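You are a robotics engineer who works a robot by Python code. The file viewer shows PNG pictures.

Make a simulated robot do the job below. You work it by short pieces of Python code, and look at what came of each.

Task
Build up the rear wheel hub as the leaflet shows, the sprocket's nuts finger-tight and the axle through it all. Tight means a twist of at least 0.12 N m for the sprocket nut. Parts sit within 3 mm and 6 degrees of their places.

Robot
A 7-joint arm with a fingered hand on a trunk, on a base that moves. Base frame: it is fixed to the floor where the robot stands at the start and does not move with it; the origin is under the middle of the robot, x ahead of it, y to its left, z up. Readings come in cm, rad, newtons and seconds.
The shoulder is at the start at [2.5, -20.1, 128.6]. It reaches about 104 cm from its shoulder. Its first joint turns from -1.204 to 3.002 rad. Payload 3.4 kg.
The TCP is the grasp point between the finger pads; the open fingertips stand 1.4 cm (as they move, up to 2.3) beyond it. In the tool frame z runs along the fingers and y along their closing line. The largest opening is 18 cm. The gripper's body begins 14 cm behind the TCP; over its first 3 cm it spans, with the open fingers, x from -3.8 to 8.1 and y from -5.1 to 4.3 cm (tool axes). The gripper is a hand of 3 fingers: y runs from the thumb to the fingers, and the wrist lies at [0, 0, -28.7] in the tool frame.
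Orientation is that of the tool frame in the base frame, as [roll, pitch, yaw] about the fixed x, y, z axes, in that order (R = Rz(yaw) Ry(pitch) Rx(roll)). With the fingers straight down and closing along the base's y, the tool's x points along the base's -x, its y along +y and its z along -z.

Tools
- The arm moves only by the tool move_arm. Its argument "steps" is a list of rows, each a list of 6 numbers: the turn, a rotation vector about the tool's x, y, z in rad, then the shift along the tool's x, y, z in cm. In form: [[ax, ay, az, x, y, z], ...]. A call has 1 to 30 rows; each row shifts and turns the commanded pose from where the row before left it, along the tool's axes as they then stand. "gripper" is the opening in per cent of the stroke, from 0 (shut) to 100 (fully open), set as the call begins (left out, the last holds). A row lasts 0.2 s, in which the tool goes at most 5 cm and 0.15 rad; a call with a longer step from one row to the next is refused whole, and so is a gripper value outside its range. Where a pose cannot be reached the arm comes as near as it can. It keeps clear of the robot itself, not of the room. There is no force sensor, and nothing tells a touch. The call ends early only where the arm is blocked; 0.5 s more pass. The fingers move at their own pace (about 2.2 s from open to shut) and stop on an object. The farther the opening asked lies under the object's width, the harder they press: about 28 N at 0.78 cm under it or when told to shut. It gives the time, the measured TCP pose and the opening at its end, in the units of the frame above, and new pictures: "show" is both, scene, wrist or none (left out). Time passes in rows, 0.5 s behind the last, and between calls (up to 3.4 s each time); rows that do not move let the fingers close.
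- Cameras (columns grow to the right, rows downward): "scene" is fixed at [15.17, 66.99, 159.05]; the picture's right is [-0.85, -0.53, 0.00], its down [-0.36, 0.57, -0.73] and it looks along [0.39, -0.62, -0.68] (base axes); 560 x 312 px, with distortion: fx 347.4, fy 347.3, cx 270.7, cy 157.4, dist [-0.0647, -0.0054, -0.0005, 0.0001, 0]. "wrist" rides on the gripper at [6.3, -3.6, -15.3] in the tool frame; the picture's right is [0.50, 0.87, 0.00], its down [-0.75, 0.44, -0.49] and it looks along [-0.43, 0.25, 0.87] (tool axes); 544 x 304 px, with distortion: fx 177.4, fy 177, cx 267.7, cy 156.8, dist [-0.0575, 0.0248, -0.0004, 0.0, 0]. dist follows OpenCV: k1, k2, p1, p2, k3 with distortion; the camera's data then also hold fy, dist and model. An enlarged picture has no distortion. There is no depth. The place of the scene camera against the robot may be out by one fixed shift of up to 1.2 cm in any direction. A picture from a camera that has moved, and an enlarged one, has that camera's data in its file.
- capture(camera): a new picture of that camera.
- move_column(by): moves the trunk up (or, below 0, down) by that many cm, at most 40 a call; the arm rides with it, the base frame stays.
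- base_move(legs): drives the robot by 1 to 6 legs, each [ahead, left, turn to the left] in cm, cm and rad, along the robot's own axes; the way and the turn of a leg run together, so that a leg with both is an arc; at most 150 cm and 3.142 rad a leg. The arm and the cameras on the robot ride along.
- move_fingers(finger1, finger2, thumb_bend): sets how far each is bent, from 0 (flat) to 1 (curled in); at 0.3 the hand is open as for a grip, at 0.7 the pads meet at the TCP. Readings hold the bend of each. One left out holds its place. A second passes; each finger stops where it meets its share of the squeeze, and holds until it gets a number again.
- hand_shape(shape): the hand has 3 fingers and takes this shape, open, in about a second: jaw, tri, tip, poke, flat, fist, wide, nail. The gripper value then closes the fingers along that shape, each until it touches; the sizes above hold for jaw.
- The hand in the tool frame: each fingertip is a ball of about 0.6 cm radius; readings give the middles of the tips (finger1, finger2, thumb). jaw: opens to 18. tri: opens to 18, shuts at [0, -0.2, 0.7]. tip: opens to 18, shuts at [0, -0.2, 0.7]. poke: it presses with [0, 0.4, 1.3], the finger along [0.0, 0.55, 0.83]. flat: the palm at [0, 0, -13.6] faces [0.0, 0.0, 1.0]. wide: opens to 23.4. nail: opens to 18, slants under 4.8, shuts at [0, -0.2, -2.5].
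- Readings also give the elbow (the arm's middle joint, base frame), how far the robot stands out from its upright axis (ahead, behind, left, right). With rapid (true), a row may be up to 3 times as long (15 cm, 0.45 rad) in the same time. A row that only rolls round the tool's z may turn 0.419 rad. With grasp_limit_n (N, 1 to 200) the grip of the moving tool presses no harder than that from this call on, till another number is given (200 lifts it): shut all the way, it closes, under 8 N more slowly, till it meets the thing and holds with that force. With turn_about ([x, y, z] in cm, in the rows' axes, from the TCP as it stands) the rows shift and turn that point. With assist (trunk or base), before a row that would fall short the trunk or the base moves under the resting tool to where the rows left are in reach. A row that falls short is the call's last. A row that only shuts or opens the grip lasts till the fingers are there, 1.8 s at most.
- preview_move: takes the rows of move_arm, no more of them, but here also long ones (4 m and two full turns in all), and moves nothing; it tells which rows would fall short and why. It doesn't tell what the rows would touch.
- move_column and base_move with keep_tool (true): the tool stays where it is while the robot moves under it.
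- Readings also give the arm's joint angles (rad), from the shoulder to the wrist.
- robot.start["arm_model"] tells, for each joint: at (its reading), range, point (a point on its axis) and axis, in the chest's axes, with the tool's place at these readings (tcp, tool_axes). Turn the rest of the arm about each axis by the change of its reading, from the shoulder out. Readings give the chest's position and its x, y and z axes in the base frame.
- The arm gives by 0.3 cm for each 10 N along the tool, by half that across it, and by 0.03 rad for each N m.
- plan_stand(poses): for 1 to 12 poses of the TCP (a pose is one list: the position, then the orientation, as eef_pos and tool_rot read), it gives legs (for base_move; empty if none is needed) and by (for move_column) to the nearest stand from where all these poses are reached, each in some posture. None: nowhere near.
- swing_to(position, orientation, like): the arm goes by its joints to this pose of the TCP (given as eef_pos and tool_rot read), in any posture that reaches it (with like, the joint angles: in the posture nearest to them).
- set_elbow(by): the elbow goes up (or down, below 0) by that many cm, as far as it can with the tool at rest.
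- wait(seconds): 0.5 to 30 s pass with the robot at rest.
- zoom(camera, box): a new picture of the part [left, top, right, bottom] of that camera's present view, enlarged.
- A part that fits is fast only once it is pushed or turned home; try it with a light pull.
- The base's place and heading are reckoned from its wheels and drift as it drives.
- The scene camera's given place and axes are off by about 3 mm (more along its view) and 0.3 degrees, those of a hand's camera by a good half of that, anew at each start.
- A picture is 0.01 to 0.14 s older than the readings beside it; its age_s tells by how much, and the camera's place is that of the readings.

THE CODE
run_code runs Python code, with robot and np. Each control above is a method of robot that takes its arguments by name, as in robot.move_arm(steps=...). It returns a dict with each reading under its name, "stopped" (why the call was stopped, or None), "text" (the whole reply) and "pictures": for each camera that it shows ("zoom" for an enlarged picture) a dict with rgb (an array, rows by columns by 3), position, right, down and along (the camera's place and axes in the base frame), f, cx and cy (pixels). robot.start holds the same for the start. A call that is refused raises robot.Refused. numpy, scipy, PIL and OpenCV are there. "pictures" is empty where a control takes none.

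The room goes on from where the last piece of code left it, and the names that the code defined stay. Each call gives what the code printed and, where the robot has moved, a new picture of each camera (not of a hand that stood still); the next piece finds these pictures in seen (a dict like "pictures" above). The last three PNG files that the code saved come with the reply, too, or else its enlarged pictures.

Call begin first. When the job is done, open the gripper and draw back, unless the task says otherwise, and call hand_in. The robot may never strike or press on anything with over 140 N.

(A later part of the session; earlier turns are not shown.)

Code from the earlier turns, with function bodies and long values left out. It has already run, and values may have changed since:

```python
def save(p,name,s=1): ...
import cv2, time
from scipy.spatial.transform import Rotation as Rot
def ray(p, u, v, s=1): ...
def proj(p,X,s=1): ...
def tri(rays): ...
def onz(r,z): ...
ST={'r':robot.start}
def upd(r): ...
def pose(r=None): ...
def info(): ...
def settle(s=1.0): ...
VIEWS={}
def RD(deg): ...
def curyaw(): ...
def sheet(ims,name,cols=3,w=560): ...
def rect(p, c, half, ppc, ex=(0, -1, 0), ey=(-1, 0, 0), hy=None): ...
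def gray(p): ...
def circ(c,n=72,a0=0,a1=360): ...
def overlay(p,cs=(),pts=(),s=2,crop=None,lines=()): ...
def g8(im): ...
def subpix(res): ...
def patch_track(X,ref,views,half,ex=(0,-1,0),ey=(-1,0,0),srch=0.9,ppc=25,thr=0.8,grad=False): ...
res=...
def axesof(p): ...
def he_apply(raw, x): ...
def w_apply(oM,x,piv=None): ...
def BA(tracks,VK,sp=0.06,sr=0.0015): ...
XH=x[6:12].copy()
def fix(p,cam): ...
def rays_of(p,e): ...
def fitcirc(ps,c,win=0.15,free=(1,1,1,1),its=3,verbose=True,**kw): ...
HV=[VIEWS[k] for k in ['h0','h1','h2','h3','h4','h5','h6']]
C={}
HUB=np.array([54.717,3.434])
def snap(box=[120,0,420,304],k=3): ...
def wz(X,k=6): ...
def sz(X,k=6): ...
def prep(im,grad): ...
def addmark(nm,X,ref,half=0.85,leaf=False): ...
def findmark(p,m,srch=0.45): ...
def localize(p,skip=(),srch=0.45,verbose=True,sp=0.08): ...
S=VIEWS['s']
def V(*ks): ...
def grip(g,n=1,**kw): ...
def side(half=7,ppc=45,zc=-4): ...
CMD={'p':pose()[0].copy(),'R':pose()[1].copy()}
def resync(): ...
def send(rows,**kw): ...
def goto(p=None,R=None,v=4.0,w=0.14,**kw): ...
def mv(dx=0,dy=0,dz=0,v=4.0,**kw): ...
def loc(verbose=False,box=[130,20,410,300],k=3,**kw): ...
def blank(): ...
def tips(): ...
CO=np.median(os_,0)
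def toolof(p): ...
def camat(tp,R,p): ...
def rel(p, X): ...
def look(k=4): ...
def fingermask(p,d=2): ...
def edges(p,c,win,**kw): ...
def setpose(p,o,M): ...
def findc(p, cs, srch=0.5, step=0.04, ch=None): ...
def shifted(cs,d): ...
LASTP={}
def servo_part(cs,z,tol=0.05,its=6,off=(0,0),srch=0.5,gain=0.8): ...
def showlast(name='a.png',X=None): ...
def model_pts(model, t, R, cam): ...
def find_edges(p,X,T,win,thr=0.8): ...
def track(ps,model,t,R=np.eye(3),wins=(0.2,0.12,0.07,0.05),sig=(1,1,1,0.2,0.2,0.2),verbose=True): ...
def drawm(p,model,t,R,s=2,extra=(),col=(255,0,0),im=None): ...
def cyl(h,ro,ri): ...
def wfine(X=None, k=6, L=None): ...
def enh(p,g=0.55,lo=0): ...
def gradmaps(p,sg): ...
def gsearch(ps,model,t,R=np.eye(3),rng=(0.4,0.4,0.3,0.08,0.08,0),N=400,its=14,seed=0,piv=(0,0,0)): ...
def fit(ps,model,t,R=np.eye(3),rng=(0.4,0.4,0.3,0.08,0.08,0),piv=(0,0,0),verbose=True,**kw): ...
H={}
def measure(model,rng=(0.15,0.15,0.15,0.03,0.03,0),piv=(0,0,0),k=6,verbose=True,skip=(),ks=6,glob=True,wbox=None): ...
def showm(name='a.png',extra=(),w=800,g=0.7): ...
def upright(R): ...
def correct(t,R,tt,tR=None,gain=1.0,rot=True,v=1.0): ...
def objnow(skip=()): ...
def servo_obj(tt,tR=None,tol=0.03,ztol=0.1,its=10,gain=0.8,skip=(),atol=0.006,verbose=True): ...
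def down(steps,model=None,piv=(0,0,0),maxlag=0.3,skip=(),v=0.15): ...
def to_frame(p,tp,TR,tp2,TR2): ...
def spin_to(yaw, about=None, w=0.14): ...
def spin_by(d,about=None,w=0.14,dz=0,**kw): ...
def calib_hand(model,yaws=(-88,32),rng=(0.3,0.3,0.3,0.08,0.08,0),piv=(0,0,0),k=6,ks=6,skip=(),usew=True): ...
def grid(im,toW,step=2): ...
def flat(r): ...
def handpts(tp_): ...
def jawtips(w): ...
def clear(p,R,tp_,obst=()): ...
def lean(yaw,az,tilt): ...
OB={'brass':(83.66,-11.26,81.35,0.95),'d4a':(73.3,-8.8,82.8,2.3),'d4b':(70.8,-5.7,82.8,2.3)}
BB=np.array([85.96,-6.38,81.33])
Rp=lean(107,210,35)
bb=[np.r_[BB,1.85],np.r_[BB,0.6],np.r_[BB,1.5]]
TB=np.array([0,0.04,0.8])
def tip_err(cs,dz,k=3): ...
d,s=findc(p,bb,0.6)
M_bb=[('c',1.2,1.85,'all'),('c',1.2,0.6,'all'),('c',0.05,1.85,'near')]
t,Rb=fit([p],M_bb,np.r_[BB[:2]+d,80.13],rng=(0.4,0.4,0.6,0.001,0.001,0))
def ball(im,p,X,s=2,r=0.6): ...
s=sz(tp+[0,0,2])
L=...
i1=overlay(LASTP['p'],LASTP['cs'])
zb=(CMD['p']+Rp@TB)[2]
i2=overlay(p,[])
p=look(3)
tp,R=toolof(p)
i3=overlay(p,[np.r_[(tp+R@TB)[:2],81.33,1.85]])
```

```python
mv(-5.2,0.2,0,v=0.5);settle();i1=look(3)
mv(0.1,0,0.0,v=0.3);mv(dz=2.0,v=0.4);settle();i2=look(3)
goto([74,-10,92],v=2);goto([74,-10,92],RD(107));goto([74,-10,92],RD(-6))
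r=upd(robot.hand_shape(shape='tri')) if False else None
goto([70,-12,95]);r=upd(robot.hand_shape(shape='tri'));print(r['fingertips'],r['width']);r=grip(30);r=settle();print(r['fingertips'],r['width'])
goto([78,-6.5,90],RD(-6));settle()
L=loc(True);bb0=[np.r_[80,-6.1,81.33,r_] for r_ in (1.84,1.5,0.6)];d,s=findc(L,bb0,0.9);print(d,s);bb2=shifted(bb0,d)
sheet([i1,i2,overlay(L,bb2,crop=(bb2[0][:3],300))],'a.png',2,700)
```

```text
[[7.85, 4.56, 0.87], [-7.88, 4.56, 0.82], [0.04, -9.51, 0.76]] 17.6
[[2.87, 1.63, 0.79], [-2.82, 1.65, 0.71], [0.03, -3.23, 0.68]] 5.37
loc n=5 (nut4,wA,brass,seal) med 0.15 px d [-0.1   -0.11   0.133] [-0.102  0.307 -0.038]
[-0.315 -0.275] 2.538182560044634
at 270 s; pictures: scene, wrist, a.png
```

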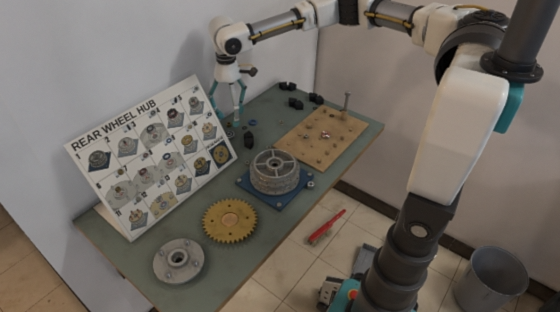

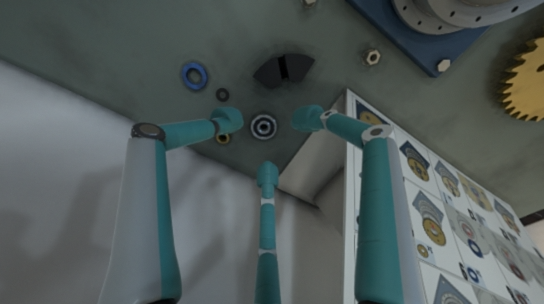

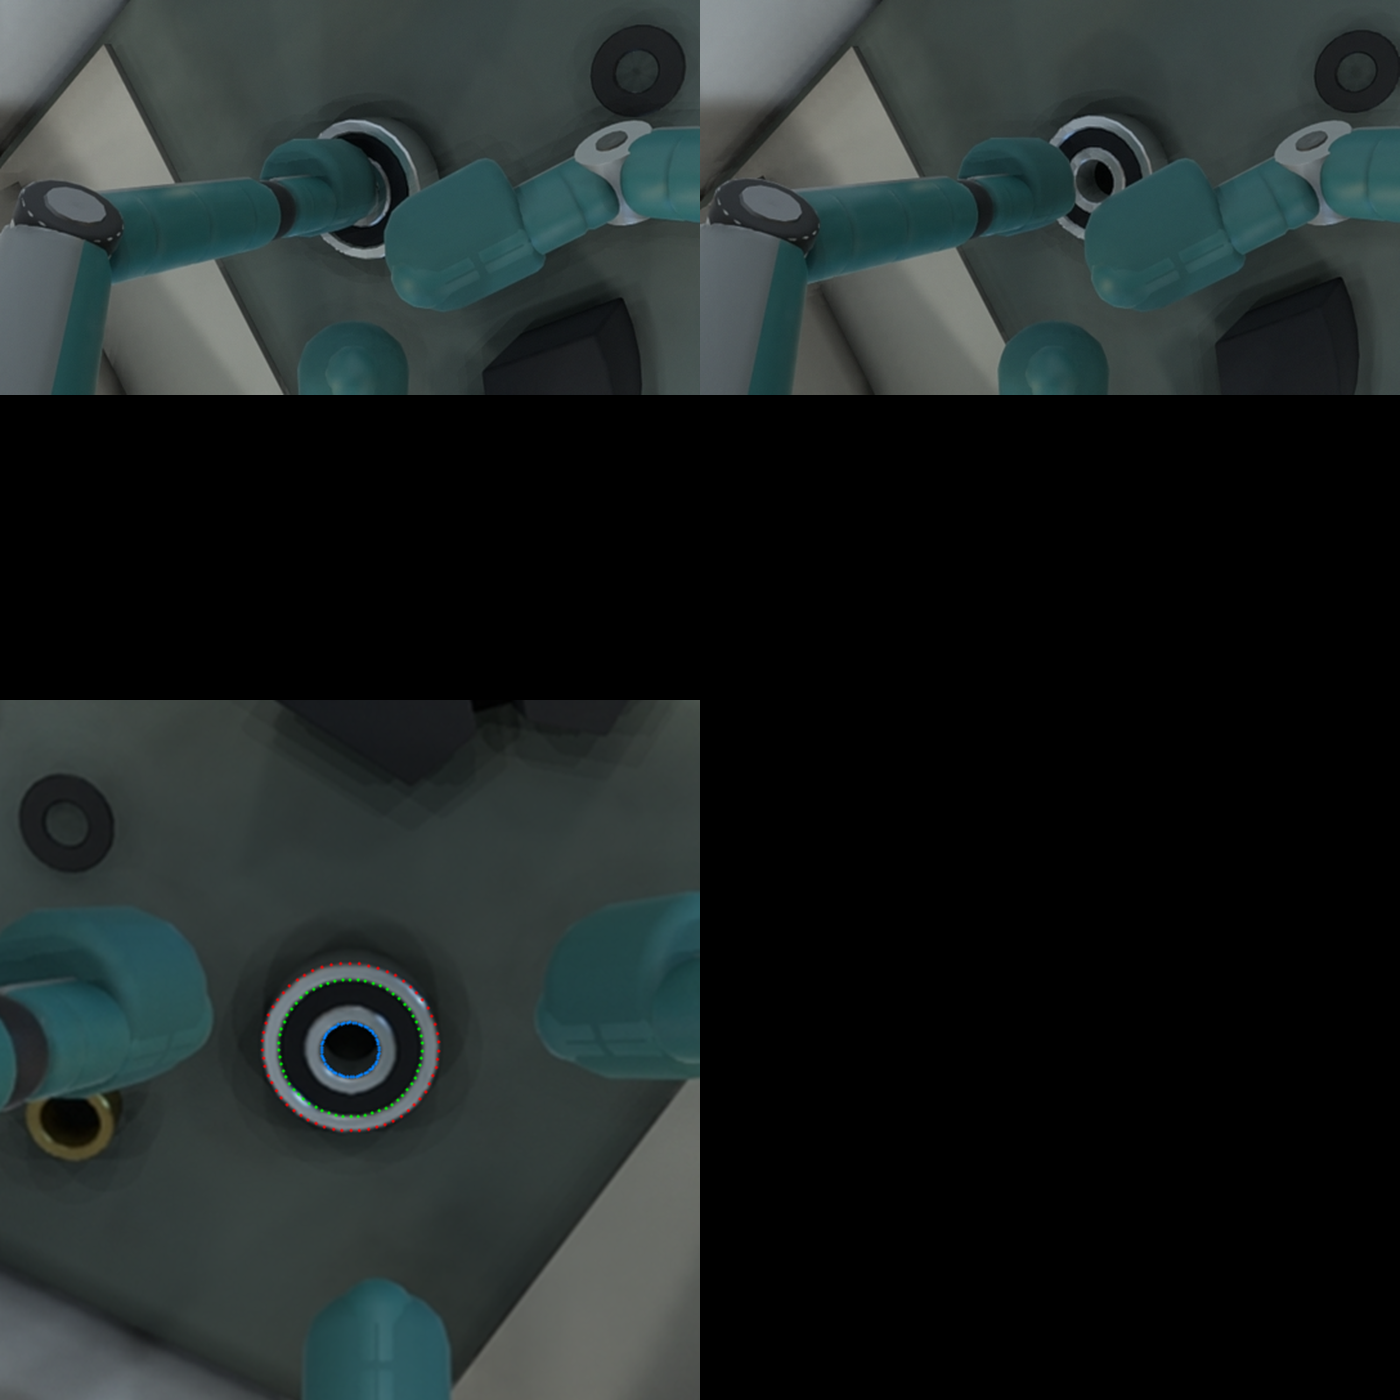

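```python
print(clear(np.r_[bb2[0][:2],81.75],RD(-6),jawtips(5.4),OB))
goto([*bb2[0][:2],84],RD(-6),v=2);servo_part(bb2,84,0.1,3)
goto(CMD['p']*[1,1,0]+[0,0,81.85],v=0.6)
for i in range(5):
    settle(0.6);L=loc(True);d,s=findc(L,bb2,0.4);tp,R=toolof(L);e=np.r_[bb2[0][:2]+d,81.75]-tp;print(e,pose()[0])
    if np.hypot(*e[:2])<0.07 and abs(e[2])<0.07: break
    mv(*(0.8*e))
r=grip(0,grasp_limit_n=7);r=settle(1.0);print(r['width'],r['fingertips'])
p=look(5);d,s=findc(p,bb2,0.6);print('in grip',toolof(p)[1].T@rel(p,np.r_[bb2[0][:2]+d,81.33]),s)
mv(dz=1.6,v=0.6);r=settle(1.0);print(r['width'],r['fingertips'])
sheet([overlay(p,shifted(bb2,d)),look(5)],'a.png',2,700)
```

```text
{'wall': 2.29, 'leaf': 1.59, 'table': 0.29, 'brass': 2.99, 'd4a': 2.8, 'd4b': 2.83}
  servo 0 shift [0.205 0.055] score 2.72 err [0.187 0.248 0.127]
  servo 1 shift [ 0.185 -0.055] score 2.68 err [-0.018  0.04   0.052]
loc n=3 (wA,brass,seal) med 0.22 px d [-0.079 -0.101  0.057] [-0.183  0.079  0.158]
[-0.055  0.104 -0.184] [80.04 -6.48 81.84]
loc n=3 (wA,brass,seal) med 0.25 px d [-0.17  -0.074  0.157] [-0.215  0.001 -0.127]
[ 0.019  0.072 -0.027] [79.92 -6.55 81.6 ]
loc n=3 (wA,brass,seal) med 0.13 px d [-0.158 -0.112  0.139] [-0.246  0.051 -0.125]
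[ 0.013 -0.014  0.013] [79.83 -6.46 81.59]
3.37 [[1.92, 1.14, 0.68], [-2.01, 1.17, 0.7], [0.02, -2.14, 0.71]]
in grip [-0.019  0.004  0.26 ] 2.8684483024396097
3.28 [[1.92, 1.14, 0.68], [-2.01, 1.17, 0.7], [0.02, -2.14, 0.71]]
at 282 s; pictures: scene, wrist, a.png
```

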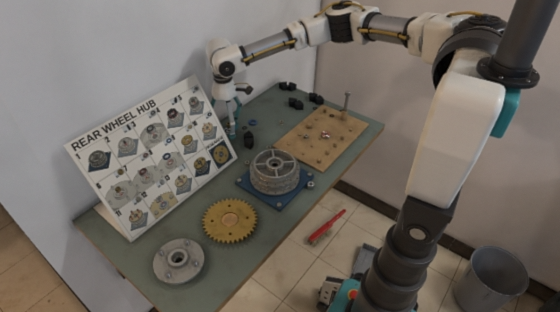

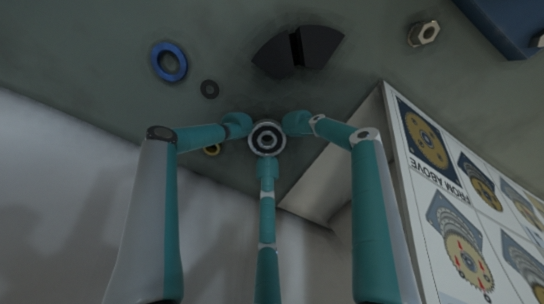

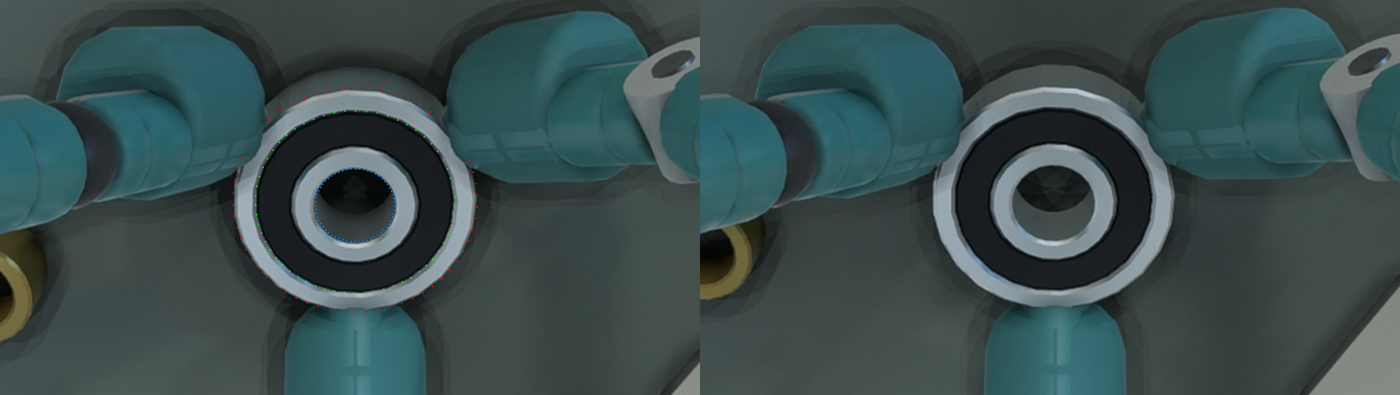

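```python
for r_ in (1.82,1.49,0.95,0.6): fitcirc([VIEWS['q0'],VIEWS['p0'],VIEWS['p1'],VIEWS['h0']],[85.96,-6.38,81.33,r_],0.12,free=(1,1,0,1))
mv(-3,-1,5,v=1.5);goto([70,-6,96],v=3);goto([*HUB,96],RD(0));goto([*HUB,91.5],v=2)
M_bb=[('c',1.2,1.82,'all'),('c',1.2,1.48,'all'),('c',1.2,0.95,'all'),('c',1.2,0.61,'all'),('c',0.06,1.83,'near')]
H.update(t=np.array([0,0,1.6]),R=RD(0).T.copy(),cen=(0,0,0.8))
t,R=calib_hand(M_bb,piv=(0,0,1.0),k=5)
```

```text
circle [85.977 -6.374 81.33   1.845] n 246 inl 215 med 0.010
circle [85.963 -6.374 81.33   1.497] n 242 inl 189 med 0.014
circle [85.97  -6.37  81.33   0.958] n 244 inl 197 med 0.013
circle [85.981 -6.378 81.33   0.6  ] n 253 inl 194 med 0.013
loc n=10 (b1,b2,collar,nut4,nut3,nut1,nut2,wA,wB,brass) med 0.14 px d [-0.079  0.019  0.089] [0.106 0.348 1.484]
loc n=28 (b1,collar,nut3,sh1,sh2,sh3,sh4) med 0.10 px d [-0.023 -0.085  0.015] [-1.21   0.187  1.388]
track t [54.641  3.049 89.892] axis [-0.006  0.     1.   ] tilt 0.4 yaw 32.1 [(233, 150), (238, 129), (238, 160)]
in tool [-0.067 -0.029  1.609] [ 0.011  0.006 -1.   ]
at 296 s; pictures: scene, wrist, a.png
```

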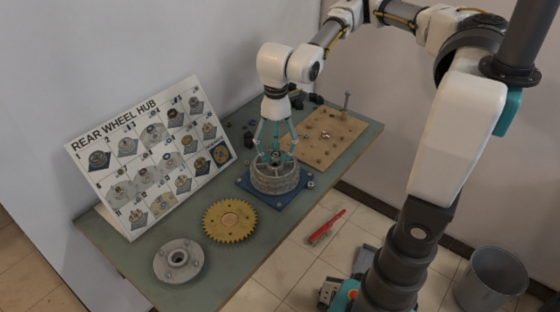

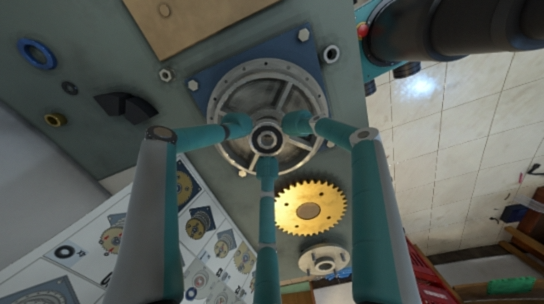

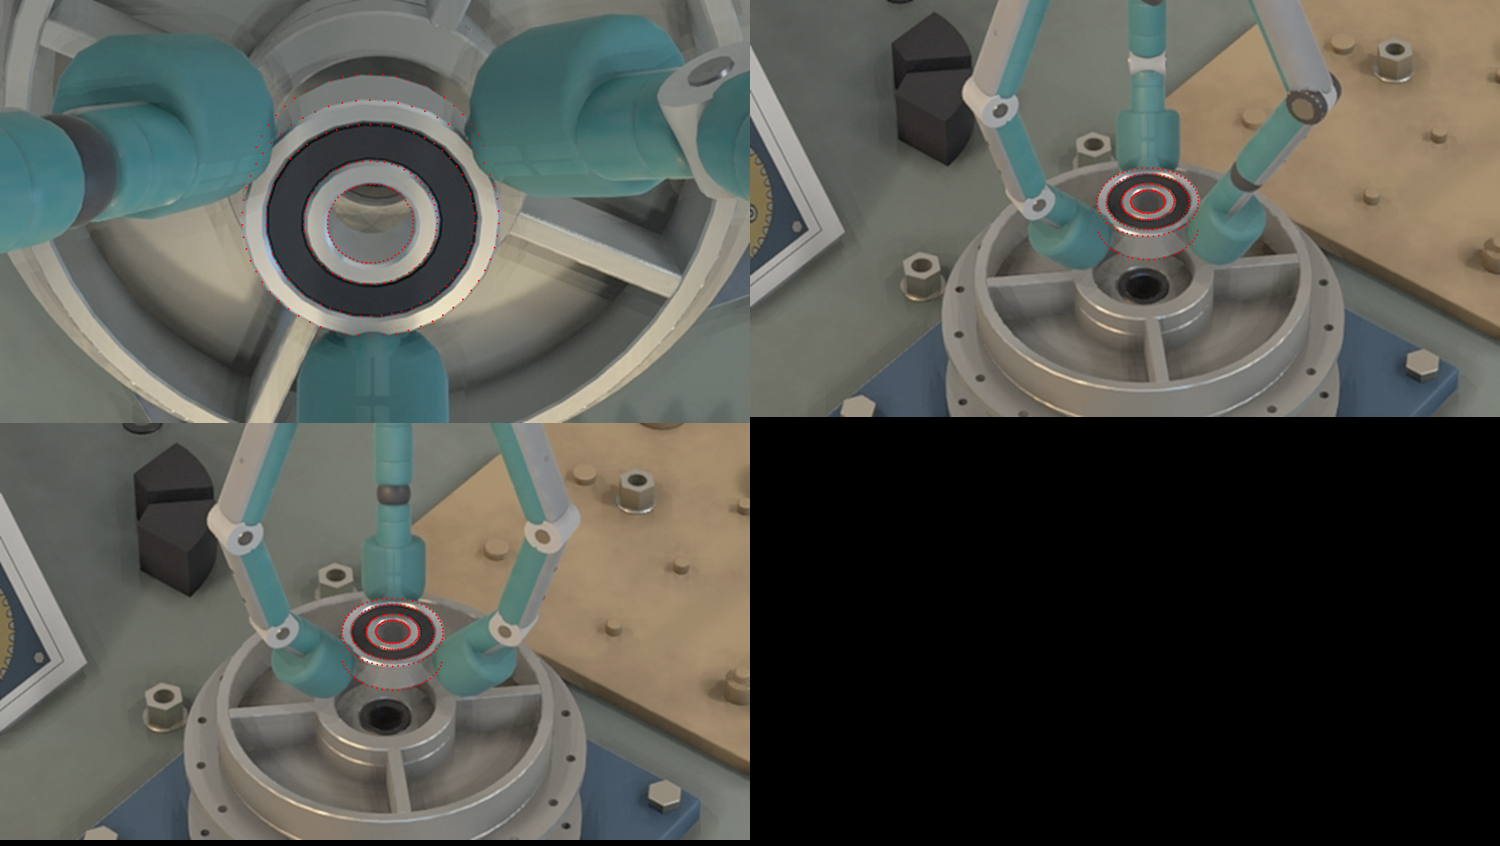

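```python
def insert(xy,zend,step=0.12,maxlag=0.18,its=20,skip=(),gain=0.6,tolxy=0.035):
    t,R=objnow(skip);tp=toolof(H['L'])[0];e0=tp[2]-CMD['p'][2]
    for i in range(its):
        e=np.array(xy)-t[:2];lag=tp[2]-CMD['p'][2]-e0
        print('  ins',i,'obj',t,'exy',e,'lag %.2f'%lag)
        if t[2]<zend+0.02: return True
        dz=-min(step,t[2]-zend+0.04) if (lag<maxlag and (np.linalg.norm(e)<tolxy*2 or lag>0.08)) else 0
        mv(gain*e[0],gain*e[1],dz,v=0.3);settle(0.5);t,R=objnow(skip);tp=toolof(H['L'])[0]
    return False
correct(t,R,[*HUB,88.15])
t,R=servo_obj([*HUB,88.1],tol=0.03,its=10)
ok=insert(HUB,87.62,its=14);print(ok)
t,R=measure(M_bb,piv=(0,0,1),k=5,rng=(0.2,0.2,0.3,0.08,0.08,0));print(H['t']);showm(extra=[C['bossI']])
```

```text
so 0 err [-0.069 -0.004 -0.12 ] ang 0.006
  so 1 err [-0.026  0.014  0.04 ] ang 0.005
  so 2 err [-0.015  0.02   0.045] ang 0.005
  ins 0 obj [54.732  3.414 88.055] exy [-0.015  0.02 ] lag 0.00
  ins 1 obj [54.727  3.482 87.922] exy [-0.01  -0.048] lag -0.01
  ins 2 obj [54.678  3.415 87.791] exy [0.039 0.019] lag -0.02
  ins 3 obj [54.718  3.42  87.746] exy [-0.001  0.014] lag 0.05
  ins 4 obj [54.659  3.423 87.733] exy [0.058 0.011] lag 0.16
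  ins 5 obj [54.677  3.448 87.72 ] exy [ 0.04  -0.014] lag 0.26
  ins 6 obj [54.684  3.455 87.719] exy [ 0.033 -0.021] lag 0.26
  ins 7 obj [54.688  3.439 87.724] exy [ 0.029 -0.005] lag 0.27
  ins 8 obj [54.73   3.446 87.718] exy [-0.013 -0.012] lag 0.26
  ins 9 obj [54.727  3.44  87.719] exy [-0.01  -0.006] lag 0.26
  ins 10 obj [54.728  3.44  87.72 ] exy [-0.011 -0.006] lag 0.26
  ins 11 obj [54.733  3.435 87.721] exy [-0.016 -0.001] lag 0.27
  ins 12 obj [54.761  3.394 87.714] exy [-0.044  0.04 ] lag 0.26
  ins 13 obj [54.751  3.407 87.719] exy [-0.034  0.027] lag 0.26
False
track t [54.73   3.442 87.738] axis [ 0.002 -0.009  1.   ] tilt 0.5 yaw 32.1 [(234, 136), (234, 184)]
[-0.067  0.011  1.591]
at 312 s; pictures: scene, wrist, a.png
```

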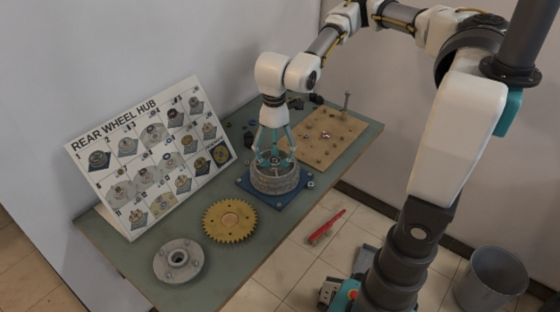

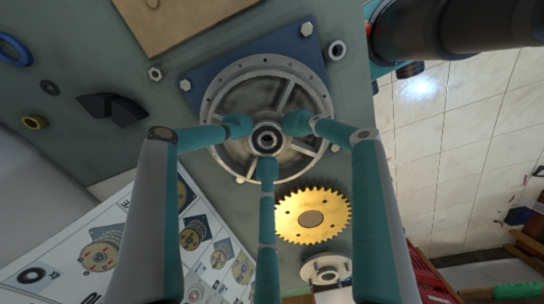

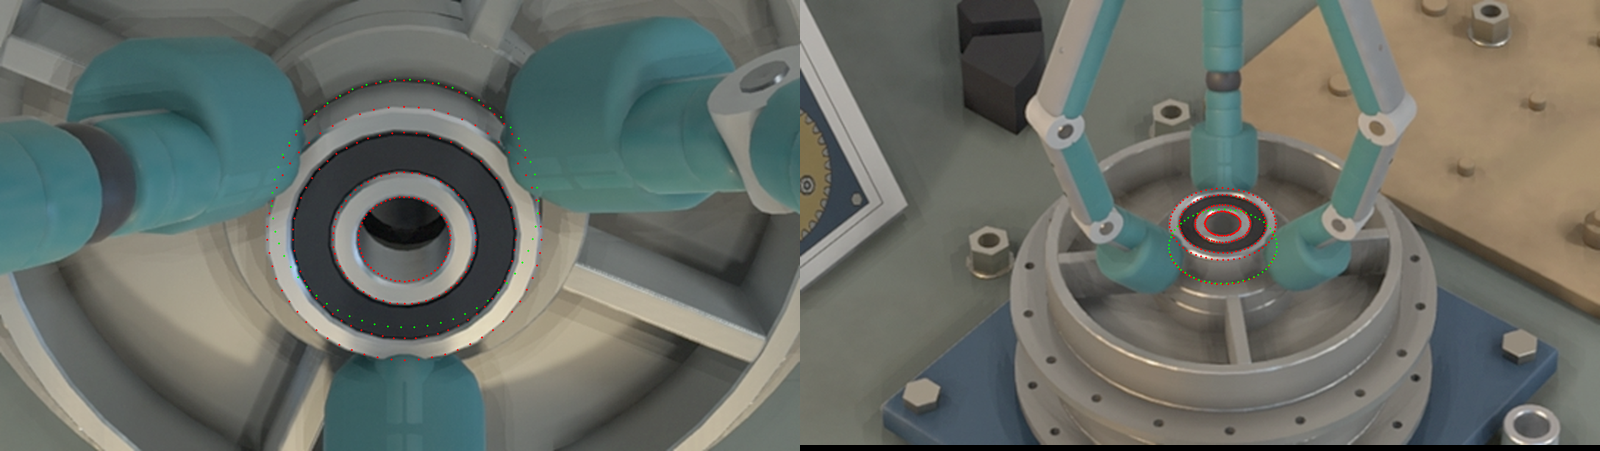

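```python
mv(dz=0.15,v=0.3);r=grip(27);settle(1.0);mv(dz=2.0,v=1.0);settle()
def static(model,t,R=np.eye(3),rng=(0.2,0.2,0.5,0.1,0.1,0),piv=(0,0,0),cen=(0,0,0.5),k=5,ks=6,skip=(),name='a.png',extra=()):
    L=loc(skip=skip);c=np.array(t)+cen;w=wfine(c,k,L=L);s=sz(c,ks)
    t,R=fit([w,s],model,t,R,rng,piv)
    if name: sheet([drawm(enh(p,0.7),model,t,R,extra=extra) for p in (w,s)],name,2,800)
    LASTP.update(w=w,s=s,L=L);return t,R
M_bbtop=[('c',1.2,1.83,'all'),('c',1.2,1.49,'all'),('c',1.2,0.955,'all'),('c',1.2,0.605,'all')]
t,R=static(M_bbtop,[*HUB,87.4],piv=(0,0,1.2))
```

```text
track t [54.696  3.435 87.084] axis [-0.005  0.005  1.   ] tilt 0.4 yaw 0.0 [(226, 156), (237, 213)]
at 317 s; pictures: scene, wrist, a.png
```

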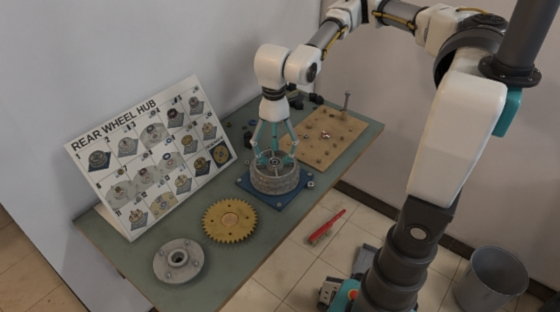

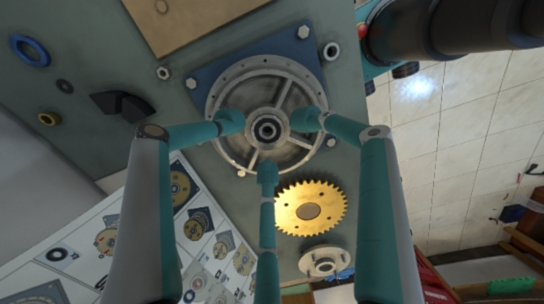

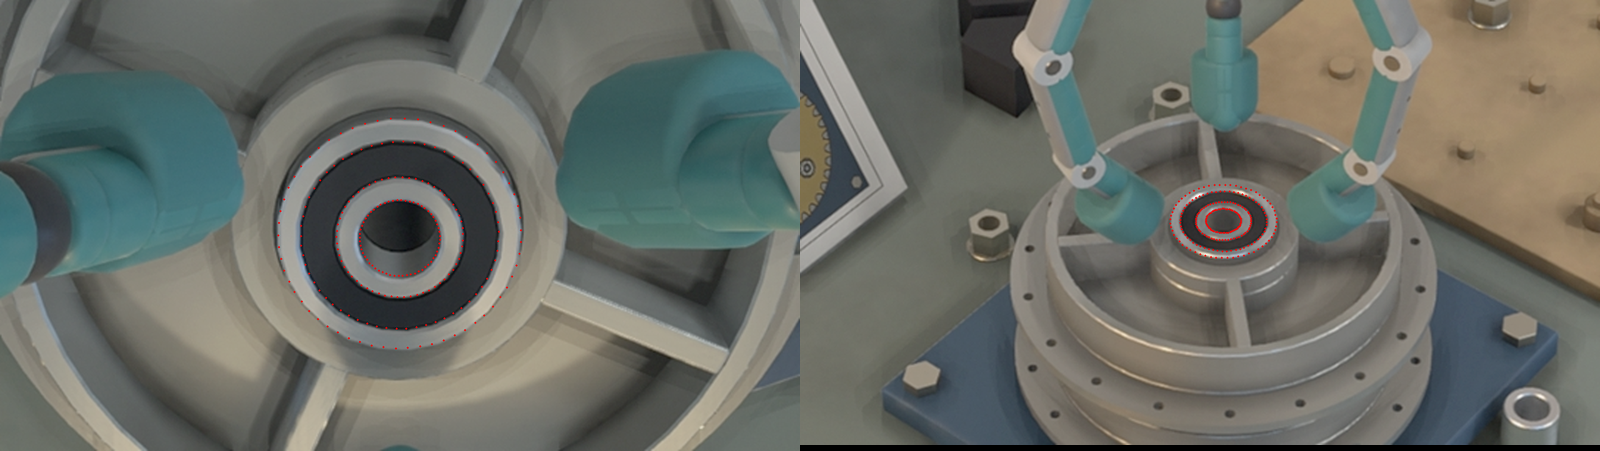

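```python
def press(xy,ztop,depth=0.5,g=7,yaw=None):
    grip(g);settle(0.6);z=ztop+1.33
    goto([xy[0],xy[1],z+0.5],RD(yaw) if yaw is not None else None,v=1.5);settle(0.5);L=loc();e=np.r_[xy,z+0.5]-toolof(L)[0]
    mv(*e);mv(dz=-0.5-depth,v=0.25);settle(0.8);L=loc();print('press: tcp',toolof(L)[0],'tips end',toolof(L)[0][2]-1.33,'lag',toolof(L)[0][2]-(z-depth),tips()[:,2])
    mv(dz=depth+1.0,v=0.6)
press(HUB,88.29,0.5)
grip(27);mv(dz=1);settle();t,R=static(M_bbtop,[*HUB,87.1],piv=(0,0,1.2),name=None)
# ribs
def polar(p,c,z,r0,r1,na=1440,nr=60):
    a=np.radians(np.arange(na)*360/na);r=np.linspace(r0,r1,nr);X=np.stack([c[0]+r[:,None]*np.cos(a),c[1]+r[:,None]*np.sin(a),np.full((nr,na),z)],-1)
    uv=proj(p,X.reshape(-1,3)).reshape(nr,na,2).astype('float32');return cv2.remap(p['rgb'],uv[...,0],uv[...,1],cv2.INTER_CUBIC)
def ribs(w,z=0):
    m=[]
    for k in range(4):
        a=k*np.pi/2;d=np.array([np.cos(a),np.sin(a),0]);n=np.array([-d[1],d[0],0])
        for sg in(-1,1): m.append(('l',d*2.7+n*sg*w/2+[0,0,z],d*5.6+n*sg*w/2+[0,0,z]))
    return m
for w_ in (0.45,0.5,0.55,0.6):
    print(w_,end=' ');t,R=track(HV,ribs(w_),[*HUB,87.89],Rot.from_euler('z',38.6,degrees=True).as_matrix(),wins=(0.1,0.06,0.04),sig=(0.01,0.01,0.2,1e-4,1e-4,0.1))
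RIB=np.degrees(np.arctan2(R[1,0],R[0,0]))
# pocket floor: far inner bottom edge in the scene view
fitcirc([VIEWS['s']],[*HUB,85.9,5.7],0.5,free=(0,0,1,0),arcs=[(-125,-60),(-40,10)],n=144)
fitcirc([VIEWS['h5'],VIEWS['h7']],[*HUB,85.9,5.7],0.3,free=(0,0,1,0),arcs=[(50,115)],n=144)
sheet([overlay(enh(VIEWS[k]),[np.r_[HUB,85.9,5.7],np.r_[HUB,85.9,2.58]],crop=([*HUB,87],280)) for k in ('s','h5')],'a.png',2,750)
```

```text
press: tcp [54.951  3.304 89.566] tips end 88.23597680914146 lag 0.445976809141456 [0.61 0.6  0.58]
track t [54.698  3.42  87.102] axis [-0.006  0.006  1.   ] tilt 0.5 yaw 0.0 [(225, 158), (234, 212)]
0.45 track t [54.706  3.429 87.936] axis [ 0. -0.  1.] tilt 0.0 yaw 38.6 [(184, 43), (184, 77), (178, 90), (184, 121), (184, 156), (184, 152), (184, 114)]
0.5 track t [54.715  3.426 87.921] axis [-0. -0.  1.] tilt 0.0 yaw 38.6 [(184, 184), (184, 167), (178, 156), (184, 143), (184, 121), (184, 137), (184, 177)]
0.55 track t [54.725  3.422 87.821] axis [ 0. -0.  1.] tilt 0.0 yaw 38.6 [(184, 76), (184, 78), (179, 71), (174, 81), (176, 89), (154, 92), (184, 82)]
0.6 track t [54.746  3.422 87.736] axis [ 0. -0.  1.] tilt 0.0 yaw 38.6 [(155, 22), (180, 0), (133, 50), (137, 46), (139, 90), (95, 91), (139, 46)]
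circle [54.717  3.434 85.95   5.7  ] n 40 inl 9 med 0.071
circle [54.717  3.434 85.999  5.7  ] n 43 inl 11 med 0.082
at 327 s; pictures: scene, wrist, a.png
```

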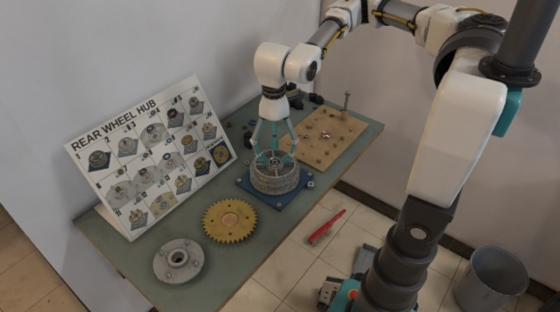

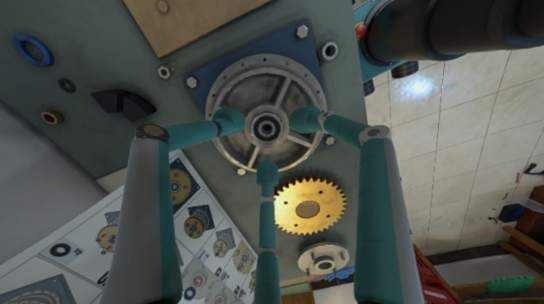

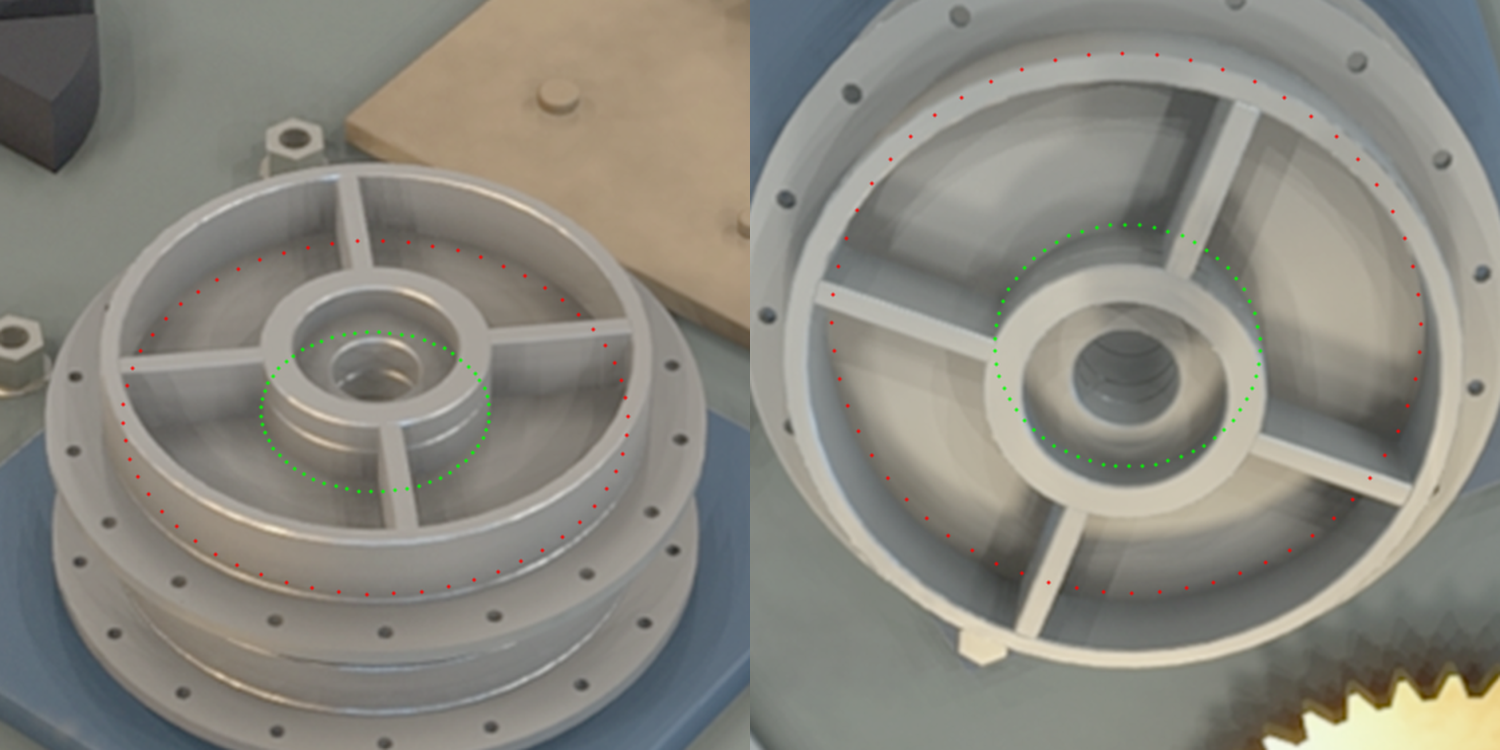

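```python
addmark('wD',[52.17,-42.38,80.29],VIEWS['p3'],1.1);addmark('wB',C['wB'][:3],VIEWS['p3'],1.1);addmark('wC',C['wC'][:3],VIEWS['p3'],1.1)
# board pegs as landmarks
for i,(uv,z) in enumerate([((1269,282),82.3),((1305,254),81.3),((1222,331),81.3),((1169,377),81.3),((1476,306),81.7),((1240,426),81.3),((1282,388),81.3),((1348,209),82.2)]):
    X=onz(ray(S,*uv),z)
    for it in range(3):
        ob=patch_track(X,'s',['s','p0','p1','p3','p4','h1','h2'],0.7 if i else 1.2,grad=True,thr=0.55,srch=0.6 if it==0 else 0.3)
        if len(ob)>=3: X,res=tri([ray(VIEWS[k],*u) for k,u in ob.items()])
    print(i,X,list(ob),res)
    if len(ob)>=3 and max(res)<0.06: addmark('peg%d'%i,X,VIEWS['p3' if 'p3' in ob else 's'],0.7 if i else 1.2)
mv(dz=4);goto([64,-15,97],RD(0),gripper=50)
DV=[]
for pos,yaw in [([70,-31.5,90],0),([66,-33,90],-110)]:
    goto(np.array(pos)+[0,0,3],RD(yaw));goto(pos);settle();L=loc(True,box=[110,0,430,304]);DV.append(wfine([68.7,-35.2,82],3.5,L=L))
DV.append(sz([68.7,-35.2,82]))
ims=[]
for p in DV:
    im,toW=rect(p,[68.7,-35.2,82.8],4.8,60);ims.append(grid(enh({'rgb':im},0.5)['rgb'].copy(),toW,1))
sheet(ims,'a.png',3,576);sheet([enh(p,0.5) for p in DV],'b.png',2,800)
```

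```text
0 [ 58.028 -25.301  82.25 ] ['s', 'p0', 'p1', 'p4', 'h1', 'h2'] [0.01, 0.008, 0.011, 0.011, 0.003, 0.004]
1 [ 57.819 -30.781  81.45 ] ['s', 'p0', 'p1', 'p4', 'h1', 'h2'] [0.016, 0.005, 0.016, 0.013, 0.006, 0.017]
2 [ 58.659 -19.481  81.333] ['s', 'h1', 'h2'] [0.003, 0.006, 0.004]
3 [ 59.35  -13.027  81.342] ['s', 'h1', 'h2'] [0.013, 0.008, 0.01]
4 [ 44.257 -31.333  81.7  ] ['s'] [0.013, 0.008, 0.01]
5 [ 52.748 -11.236  81.3  ] ['s'] [0.013, 0.008, 0.01]
6 [ 52.159 -16.219  81.3  ] ['s', 'h2'] [0.013, 0.008, 0.01]
7 [ 57.177 -36.812  82.2  ] ['s', 'h1'] [0.013, 0.008, 0.01]
loc n=5 (nut1,nut2,wA,wB,brass) med 0.12 px d [-0.205  0.12   0.042] [ 0.381 -0.232 -0.89 ]
loc n=3 (nut1,wB,wD) med 0.08 px d [-0.107  0.11   0.139] [ 0.088  0.314 -0.301]
at 340 s; pictures: scene, wrist, a.png, b.png
```

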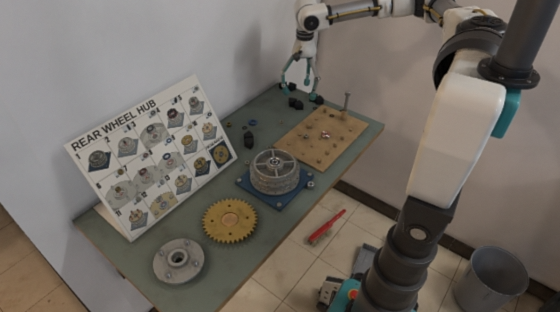

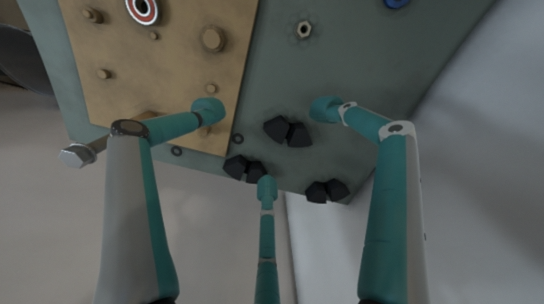

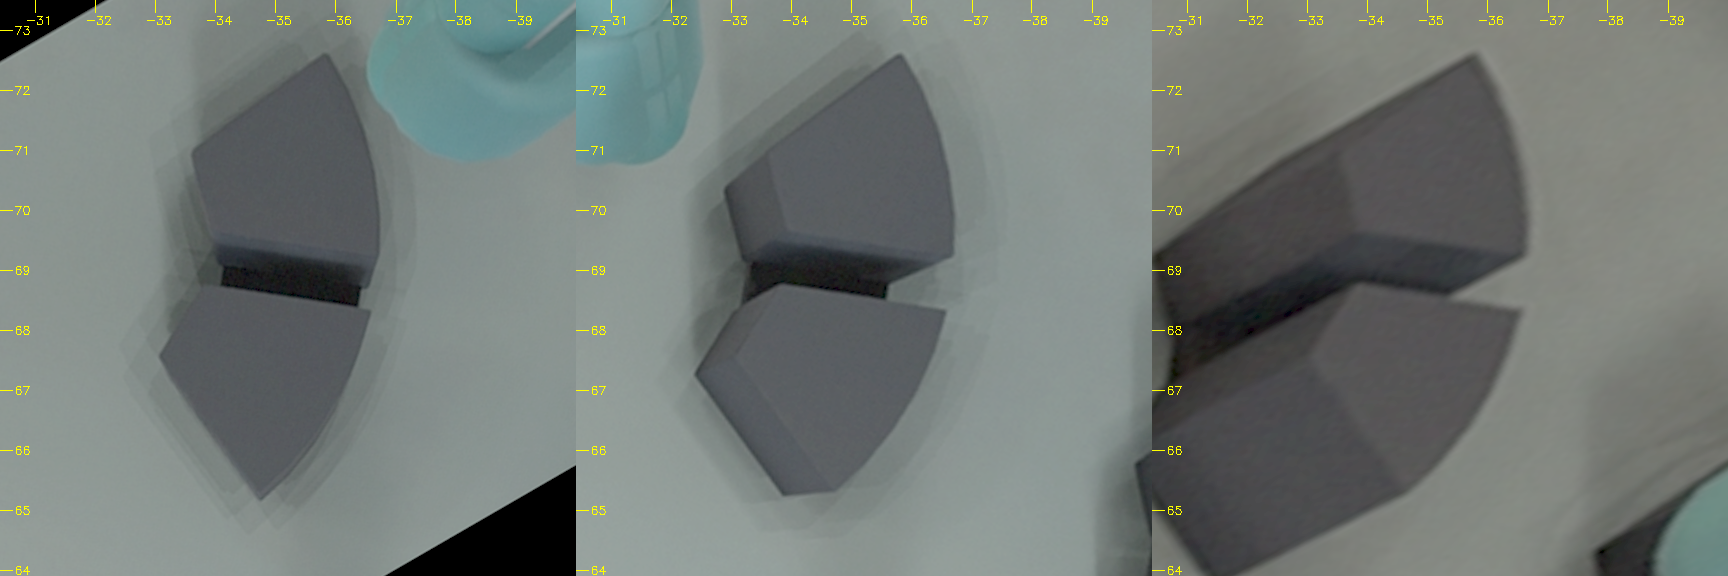

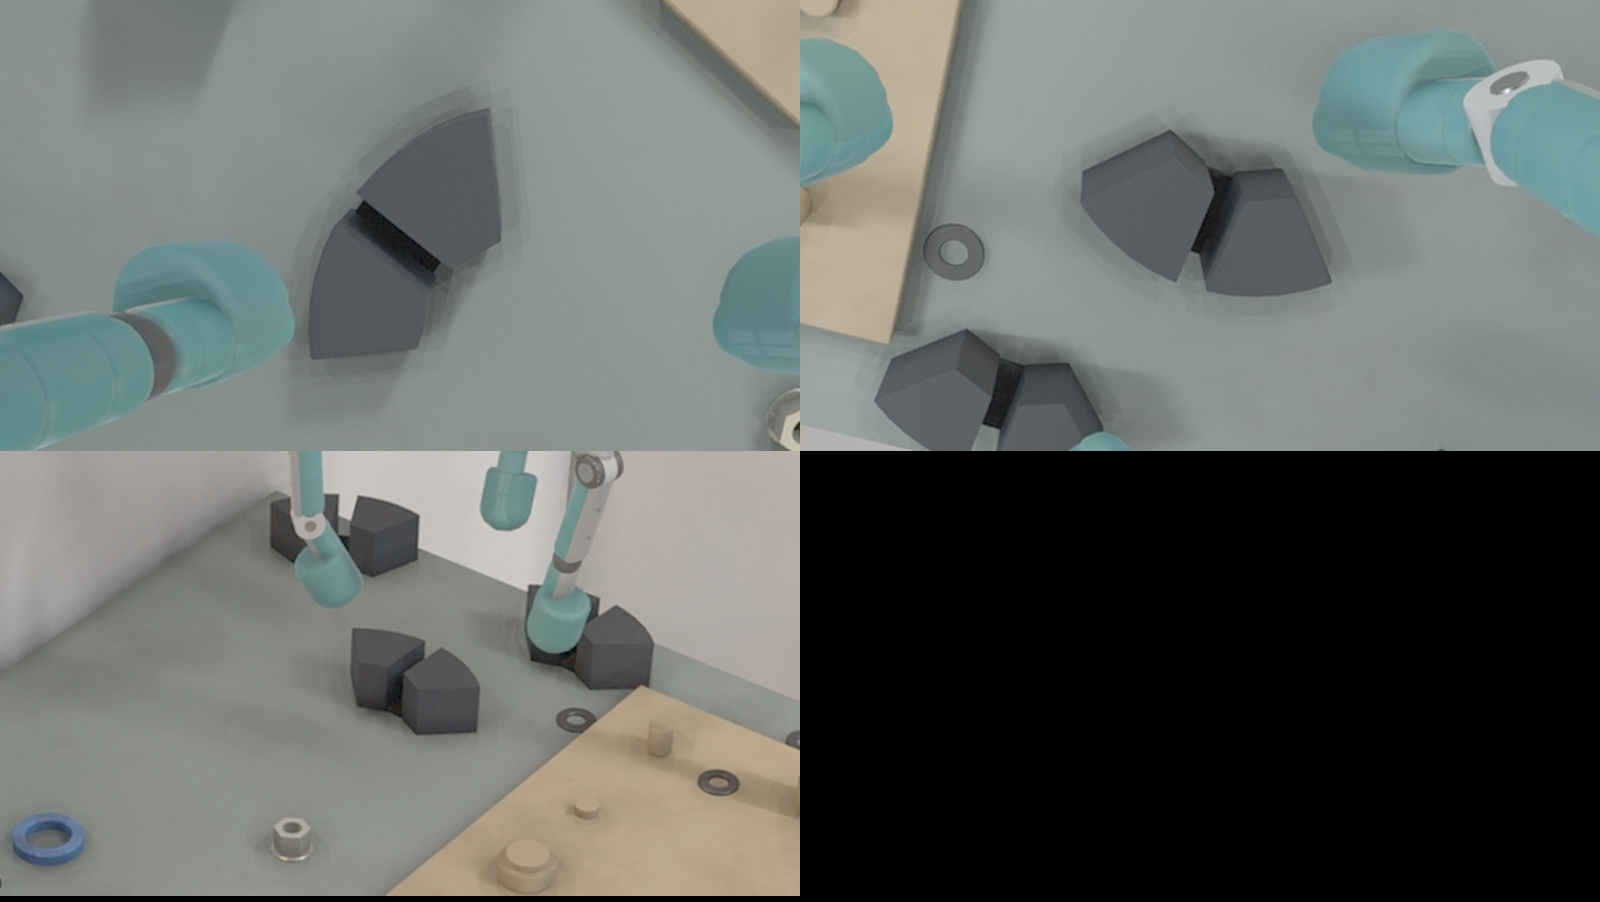

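```python
DH=2.68
def dpoly(sg):
    a=np.linspace(np.arcsin(0.45/5.58),np.arctan2(3.685,4.19),7)
    P=np.r_[np.c_[5.58*np.cos(a),5.58*np.sin(a)],[[2.21,1.73],[2.80,0.45]]];return P*[1,sg]
def dmodel(bottom=True):
    m=[]
    for sg in(1,-1):
        P=dpoly(sg);n=len(P)
        for i in range(n):
            a,b=P[i],P[(i+1)%n];nn=np.array([b[1]-a[1],a[0]-b[0]])*sg;nn/=np.linalg.norm(nn)
            m.append(('l',np.r_[a,DH],np.r_[b,DH]))
            if bottom and i<n-2: m.append(('l',np.r_[a,0.02],np.r_[b,0.02],(lambda co,a=a,nn=nn:(co[:2]-a)@nn>1.0)))
    return m
M_d=dmodel()
def Rz(d): return Rot.from_euler('z',d,degrees=True).as_matrix()
def yawof(R): return np.degrees(np.arctan2(R[1,0],R[0,0]))
DAMP={}
def dinit(D1,D2,ang): 
    m=(np.array(D1)+D2)/2;return np.r_[m-5.56*np.array([np.cos(np.radians(ang)),np.sin(np.radians(ang))]),80.12],Rz(ang)
for nm,(t,R),ps in [('d3',dinit((69.22,-36.73),(68.33,-36.6),-99.2),DV),('d2',dinit((63.9,-44.3),(63.0,-44.2),-101),[VIEWS['p3'],VIEWS['s'],DV[1]]),('d1',dinit((79.1,-45.7),(78.3,-46.1),-66),[VIEWS['p3'],VIEWS['s'],VIEWS['p2']]),('d4',dinit((70.7,-8.75),(70.1,-8.0),-143),[VIEWS['p0'],VIEWS['s'],VIEWS['q0']])]:
    DAMP[nm]=fit(ps,M_d,t,R,rng=(0.8,0.8,0.15,0,0,0.2),piv=(4,0,0))
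ims=[]
for nm in ('d1','d2','d3','d4'):
    p=VIEWS['p3' if nm!='d4' else 'p0'];t,R=DAMP[nm];im=drawm(enh(p,0.5),M_d,t,R,s=3);u,v=proj(p,t+R@[4,0,2],3);ims.append(cv2.getRectSubPix(im,(500,500),(float(u),float(v))))
sheet(ims,'a.png',4,420)
def pdist(q):
    best=(1e9,)
    for sg in(1,-1):
        P=dpoly(sg);n=len(P)
        for i in range(n):
            a,b=P[i],P[(i+1)%n];s=np.clip((q-a)@(b-a)/((b-a)@(b-a)),0,1);c=a+s*(b-a);d=np.linalg.norm(q-c)
            if d<best[0]: best=(d,c)
    return best
CORN=np.array([dpoly(sg)[i] for sg in(1,-1) for i in(0,6,7,8)])
def touch(c,a,rb=0.45):
    d=np.array([np.cos(a),np.sin(a)]);r=6.0
    for i in range(200):
        x_=pdist(c+r*d)[0]-rb
        if x_<2e-3 or r<0.3: break
        r-=x_
    cp=pdist(c+r*d)[1];n=(c+r*d-cp)/np.linalg.norm(c+r*d-cp);return r,cp,np.degrees(np.arccos(np.clip(n@d,-1,1))),np.linalg.norm(CORN-cp,axis=1).min()
for a0 in range(0,61,5):
    A=np.radians(a0+np.array([0,120,240]));c=np.array([3.8,0.])
    for it in range(30):
        T_=[touch(c,a) for a in A];r=np.array([x_[0] for x_ in T_]);c=c+0.3*((r-r.mean())[:,None]*np.c_[np.cos(A),np.sin(A)]).sum(0)
    print(a0,c,r,'off-normal',[round(x_[2]) for x_ in T_],'corner',[round(x_[3],2) for x_ in T_],[x_[1].round(1).tolist() for x_ in T_])
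```

```text
track t [ 69.582 -31.143  80.108] axis [-0.  0.  1.] tilt 0.0 yaw -98.1 [(132, 81), (169, 130), (201, 100)]
track t [ 64.624 -38.734  80.087] axis [0. 0. 1.] tilt 0.0 yaw -101.0 [(174, 74), (199, 121), (124, 80)]
track t [ 76.703 -40.932  80.148] axis [-0.  0.  1.] tilt 0.0 yaw -67.8 [(153, 68), (199, 116), (156, 35)]
track t [74.89  -4.795 80.127] axis [-0. -0.  1.] tilt 0.0 yaw -141.5 [(205, 100), (202, 94), (174, 86)]
0 [3.17 0.  ] [2.435 2.435 2.435] off-normal [85, 15, 15] corner [np.float64(0.0), np.float64(0.08), np.float64(0.08)] [[5.6, 0.4], [2.3, 1.8], [2.3, -1.8]]
5 [ 3.337 -0.08 ] [2.565 2.565 2.565] off-normal [48, 15, 20] corner [np.float64(0.0), np.float64(0.0), np.float64(0.5)] [[5.6, 0.4], [2.2, 1.7], [2.6, -2.1]]
10 [ 3.399 -0.283] [2.547 2.546 2.548] off-normal [50, 58, 25] corner [np.float64(0.0), np.float64(0.0), np.float64(0.89)] [[5.6, 0.4], [2.2, 1.7], [2.8, -2.4]]
15 [ 3.951 -1.571] [2.056 2.056 2.056] off-normal [23, 3, 30] corner [np.float64(0.53), np.float64(0.0), np.float64(0.64)] [[5.5, -1.0], [2.8, -0.4], [3.7, -3.2]]
20 [ 3.973 -1.674] [2.102 2.102 2.102] off-normal [28, 15, 35] corner [np.float64(0.45), np.float64(0.07), np.float64(0.37)] [[5.5, -0.9], [2.8, -0.5], [3.9, -3.4]]
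25 [ 4.007 -1.81 ] [2.151 2.151 2.151] off-normal [33, 10, 40] corner [np.float64(0.39), np.float64(0.35), np.float64(0.08)] [[5.5, -0.8], [2.7, -0.8], [4.1, -3.6]]
30 [ 4.056 -1.906] [2.209 2.209 2.209] off-normal [38, 5, 17] corner [np.float64(0.29), np.float64(0.59), np.float64(0.0)] [[5.5, -0.7], [2.6, -1.0], [4.2, -3.7]]
35 [ 4.149 -1.853] [2.263 2.263 2.263] off-normal [43, 0, 15] corner [np.float64(0.05), np.float64(0.7), np.float64(0.0)] [[5.6, -0.5], [2.5, -1.1], [4.2, -3.7]]
40 [ 4.219 -1.66 ] [2.254 2.254 2.254] off-normal [8, 5, 42] corner [np.float64(0.0), np.float64(0.69), np.float64(0.11)] [[5.6, -0.4], [2.5, -1.1], [4.3, -3.6]]
45 [ 4.416 -1.184] [2.256 2.257 2.257] off-normal [50, 10, 43] corner [np.float64(0.0), np.float64(0.37), np.float64(0.71)] [[5.6, 0.4], [2.6, -0.8], [4.6, -3.1]]
50 [ 4.52  -0.806] [2.235 2.235 2.235] off-normal [42, 15, 44] corner [np.float64(0.4), np.float64(0.17), np.float64(1.2)] [[5.5, 0.8], [2.7, -0.6], [4.9, -2.7]]
55 [ 4.601 -0.411] [2.198 2.198 2.198] off-normal [41, 26, 39] corner [np.float64(0.84), np.float64(0.0), np.float64(1.75)] [[5.4, 1.3], [2.8, -0.4], [5.1, -2.2]]
60 [ 4.769 -0.   ] [2.01 2.01 2.01] off-normal [44, 85, 44] corner [np.float64(1.19), np.float64(0.0), np.float64(1.19)] [[5.3, 1.6], [2.8, 0.4], [5.3, -1.6]]
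at 340 s; pictures: a.png
```

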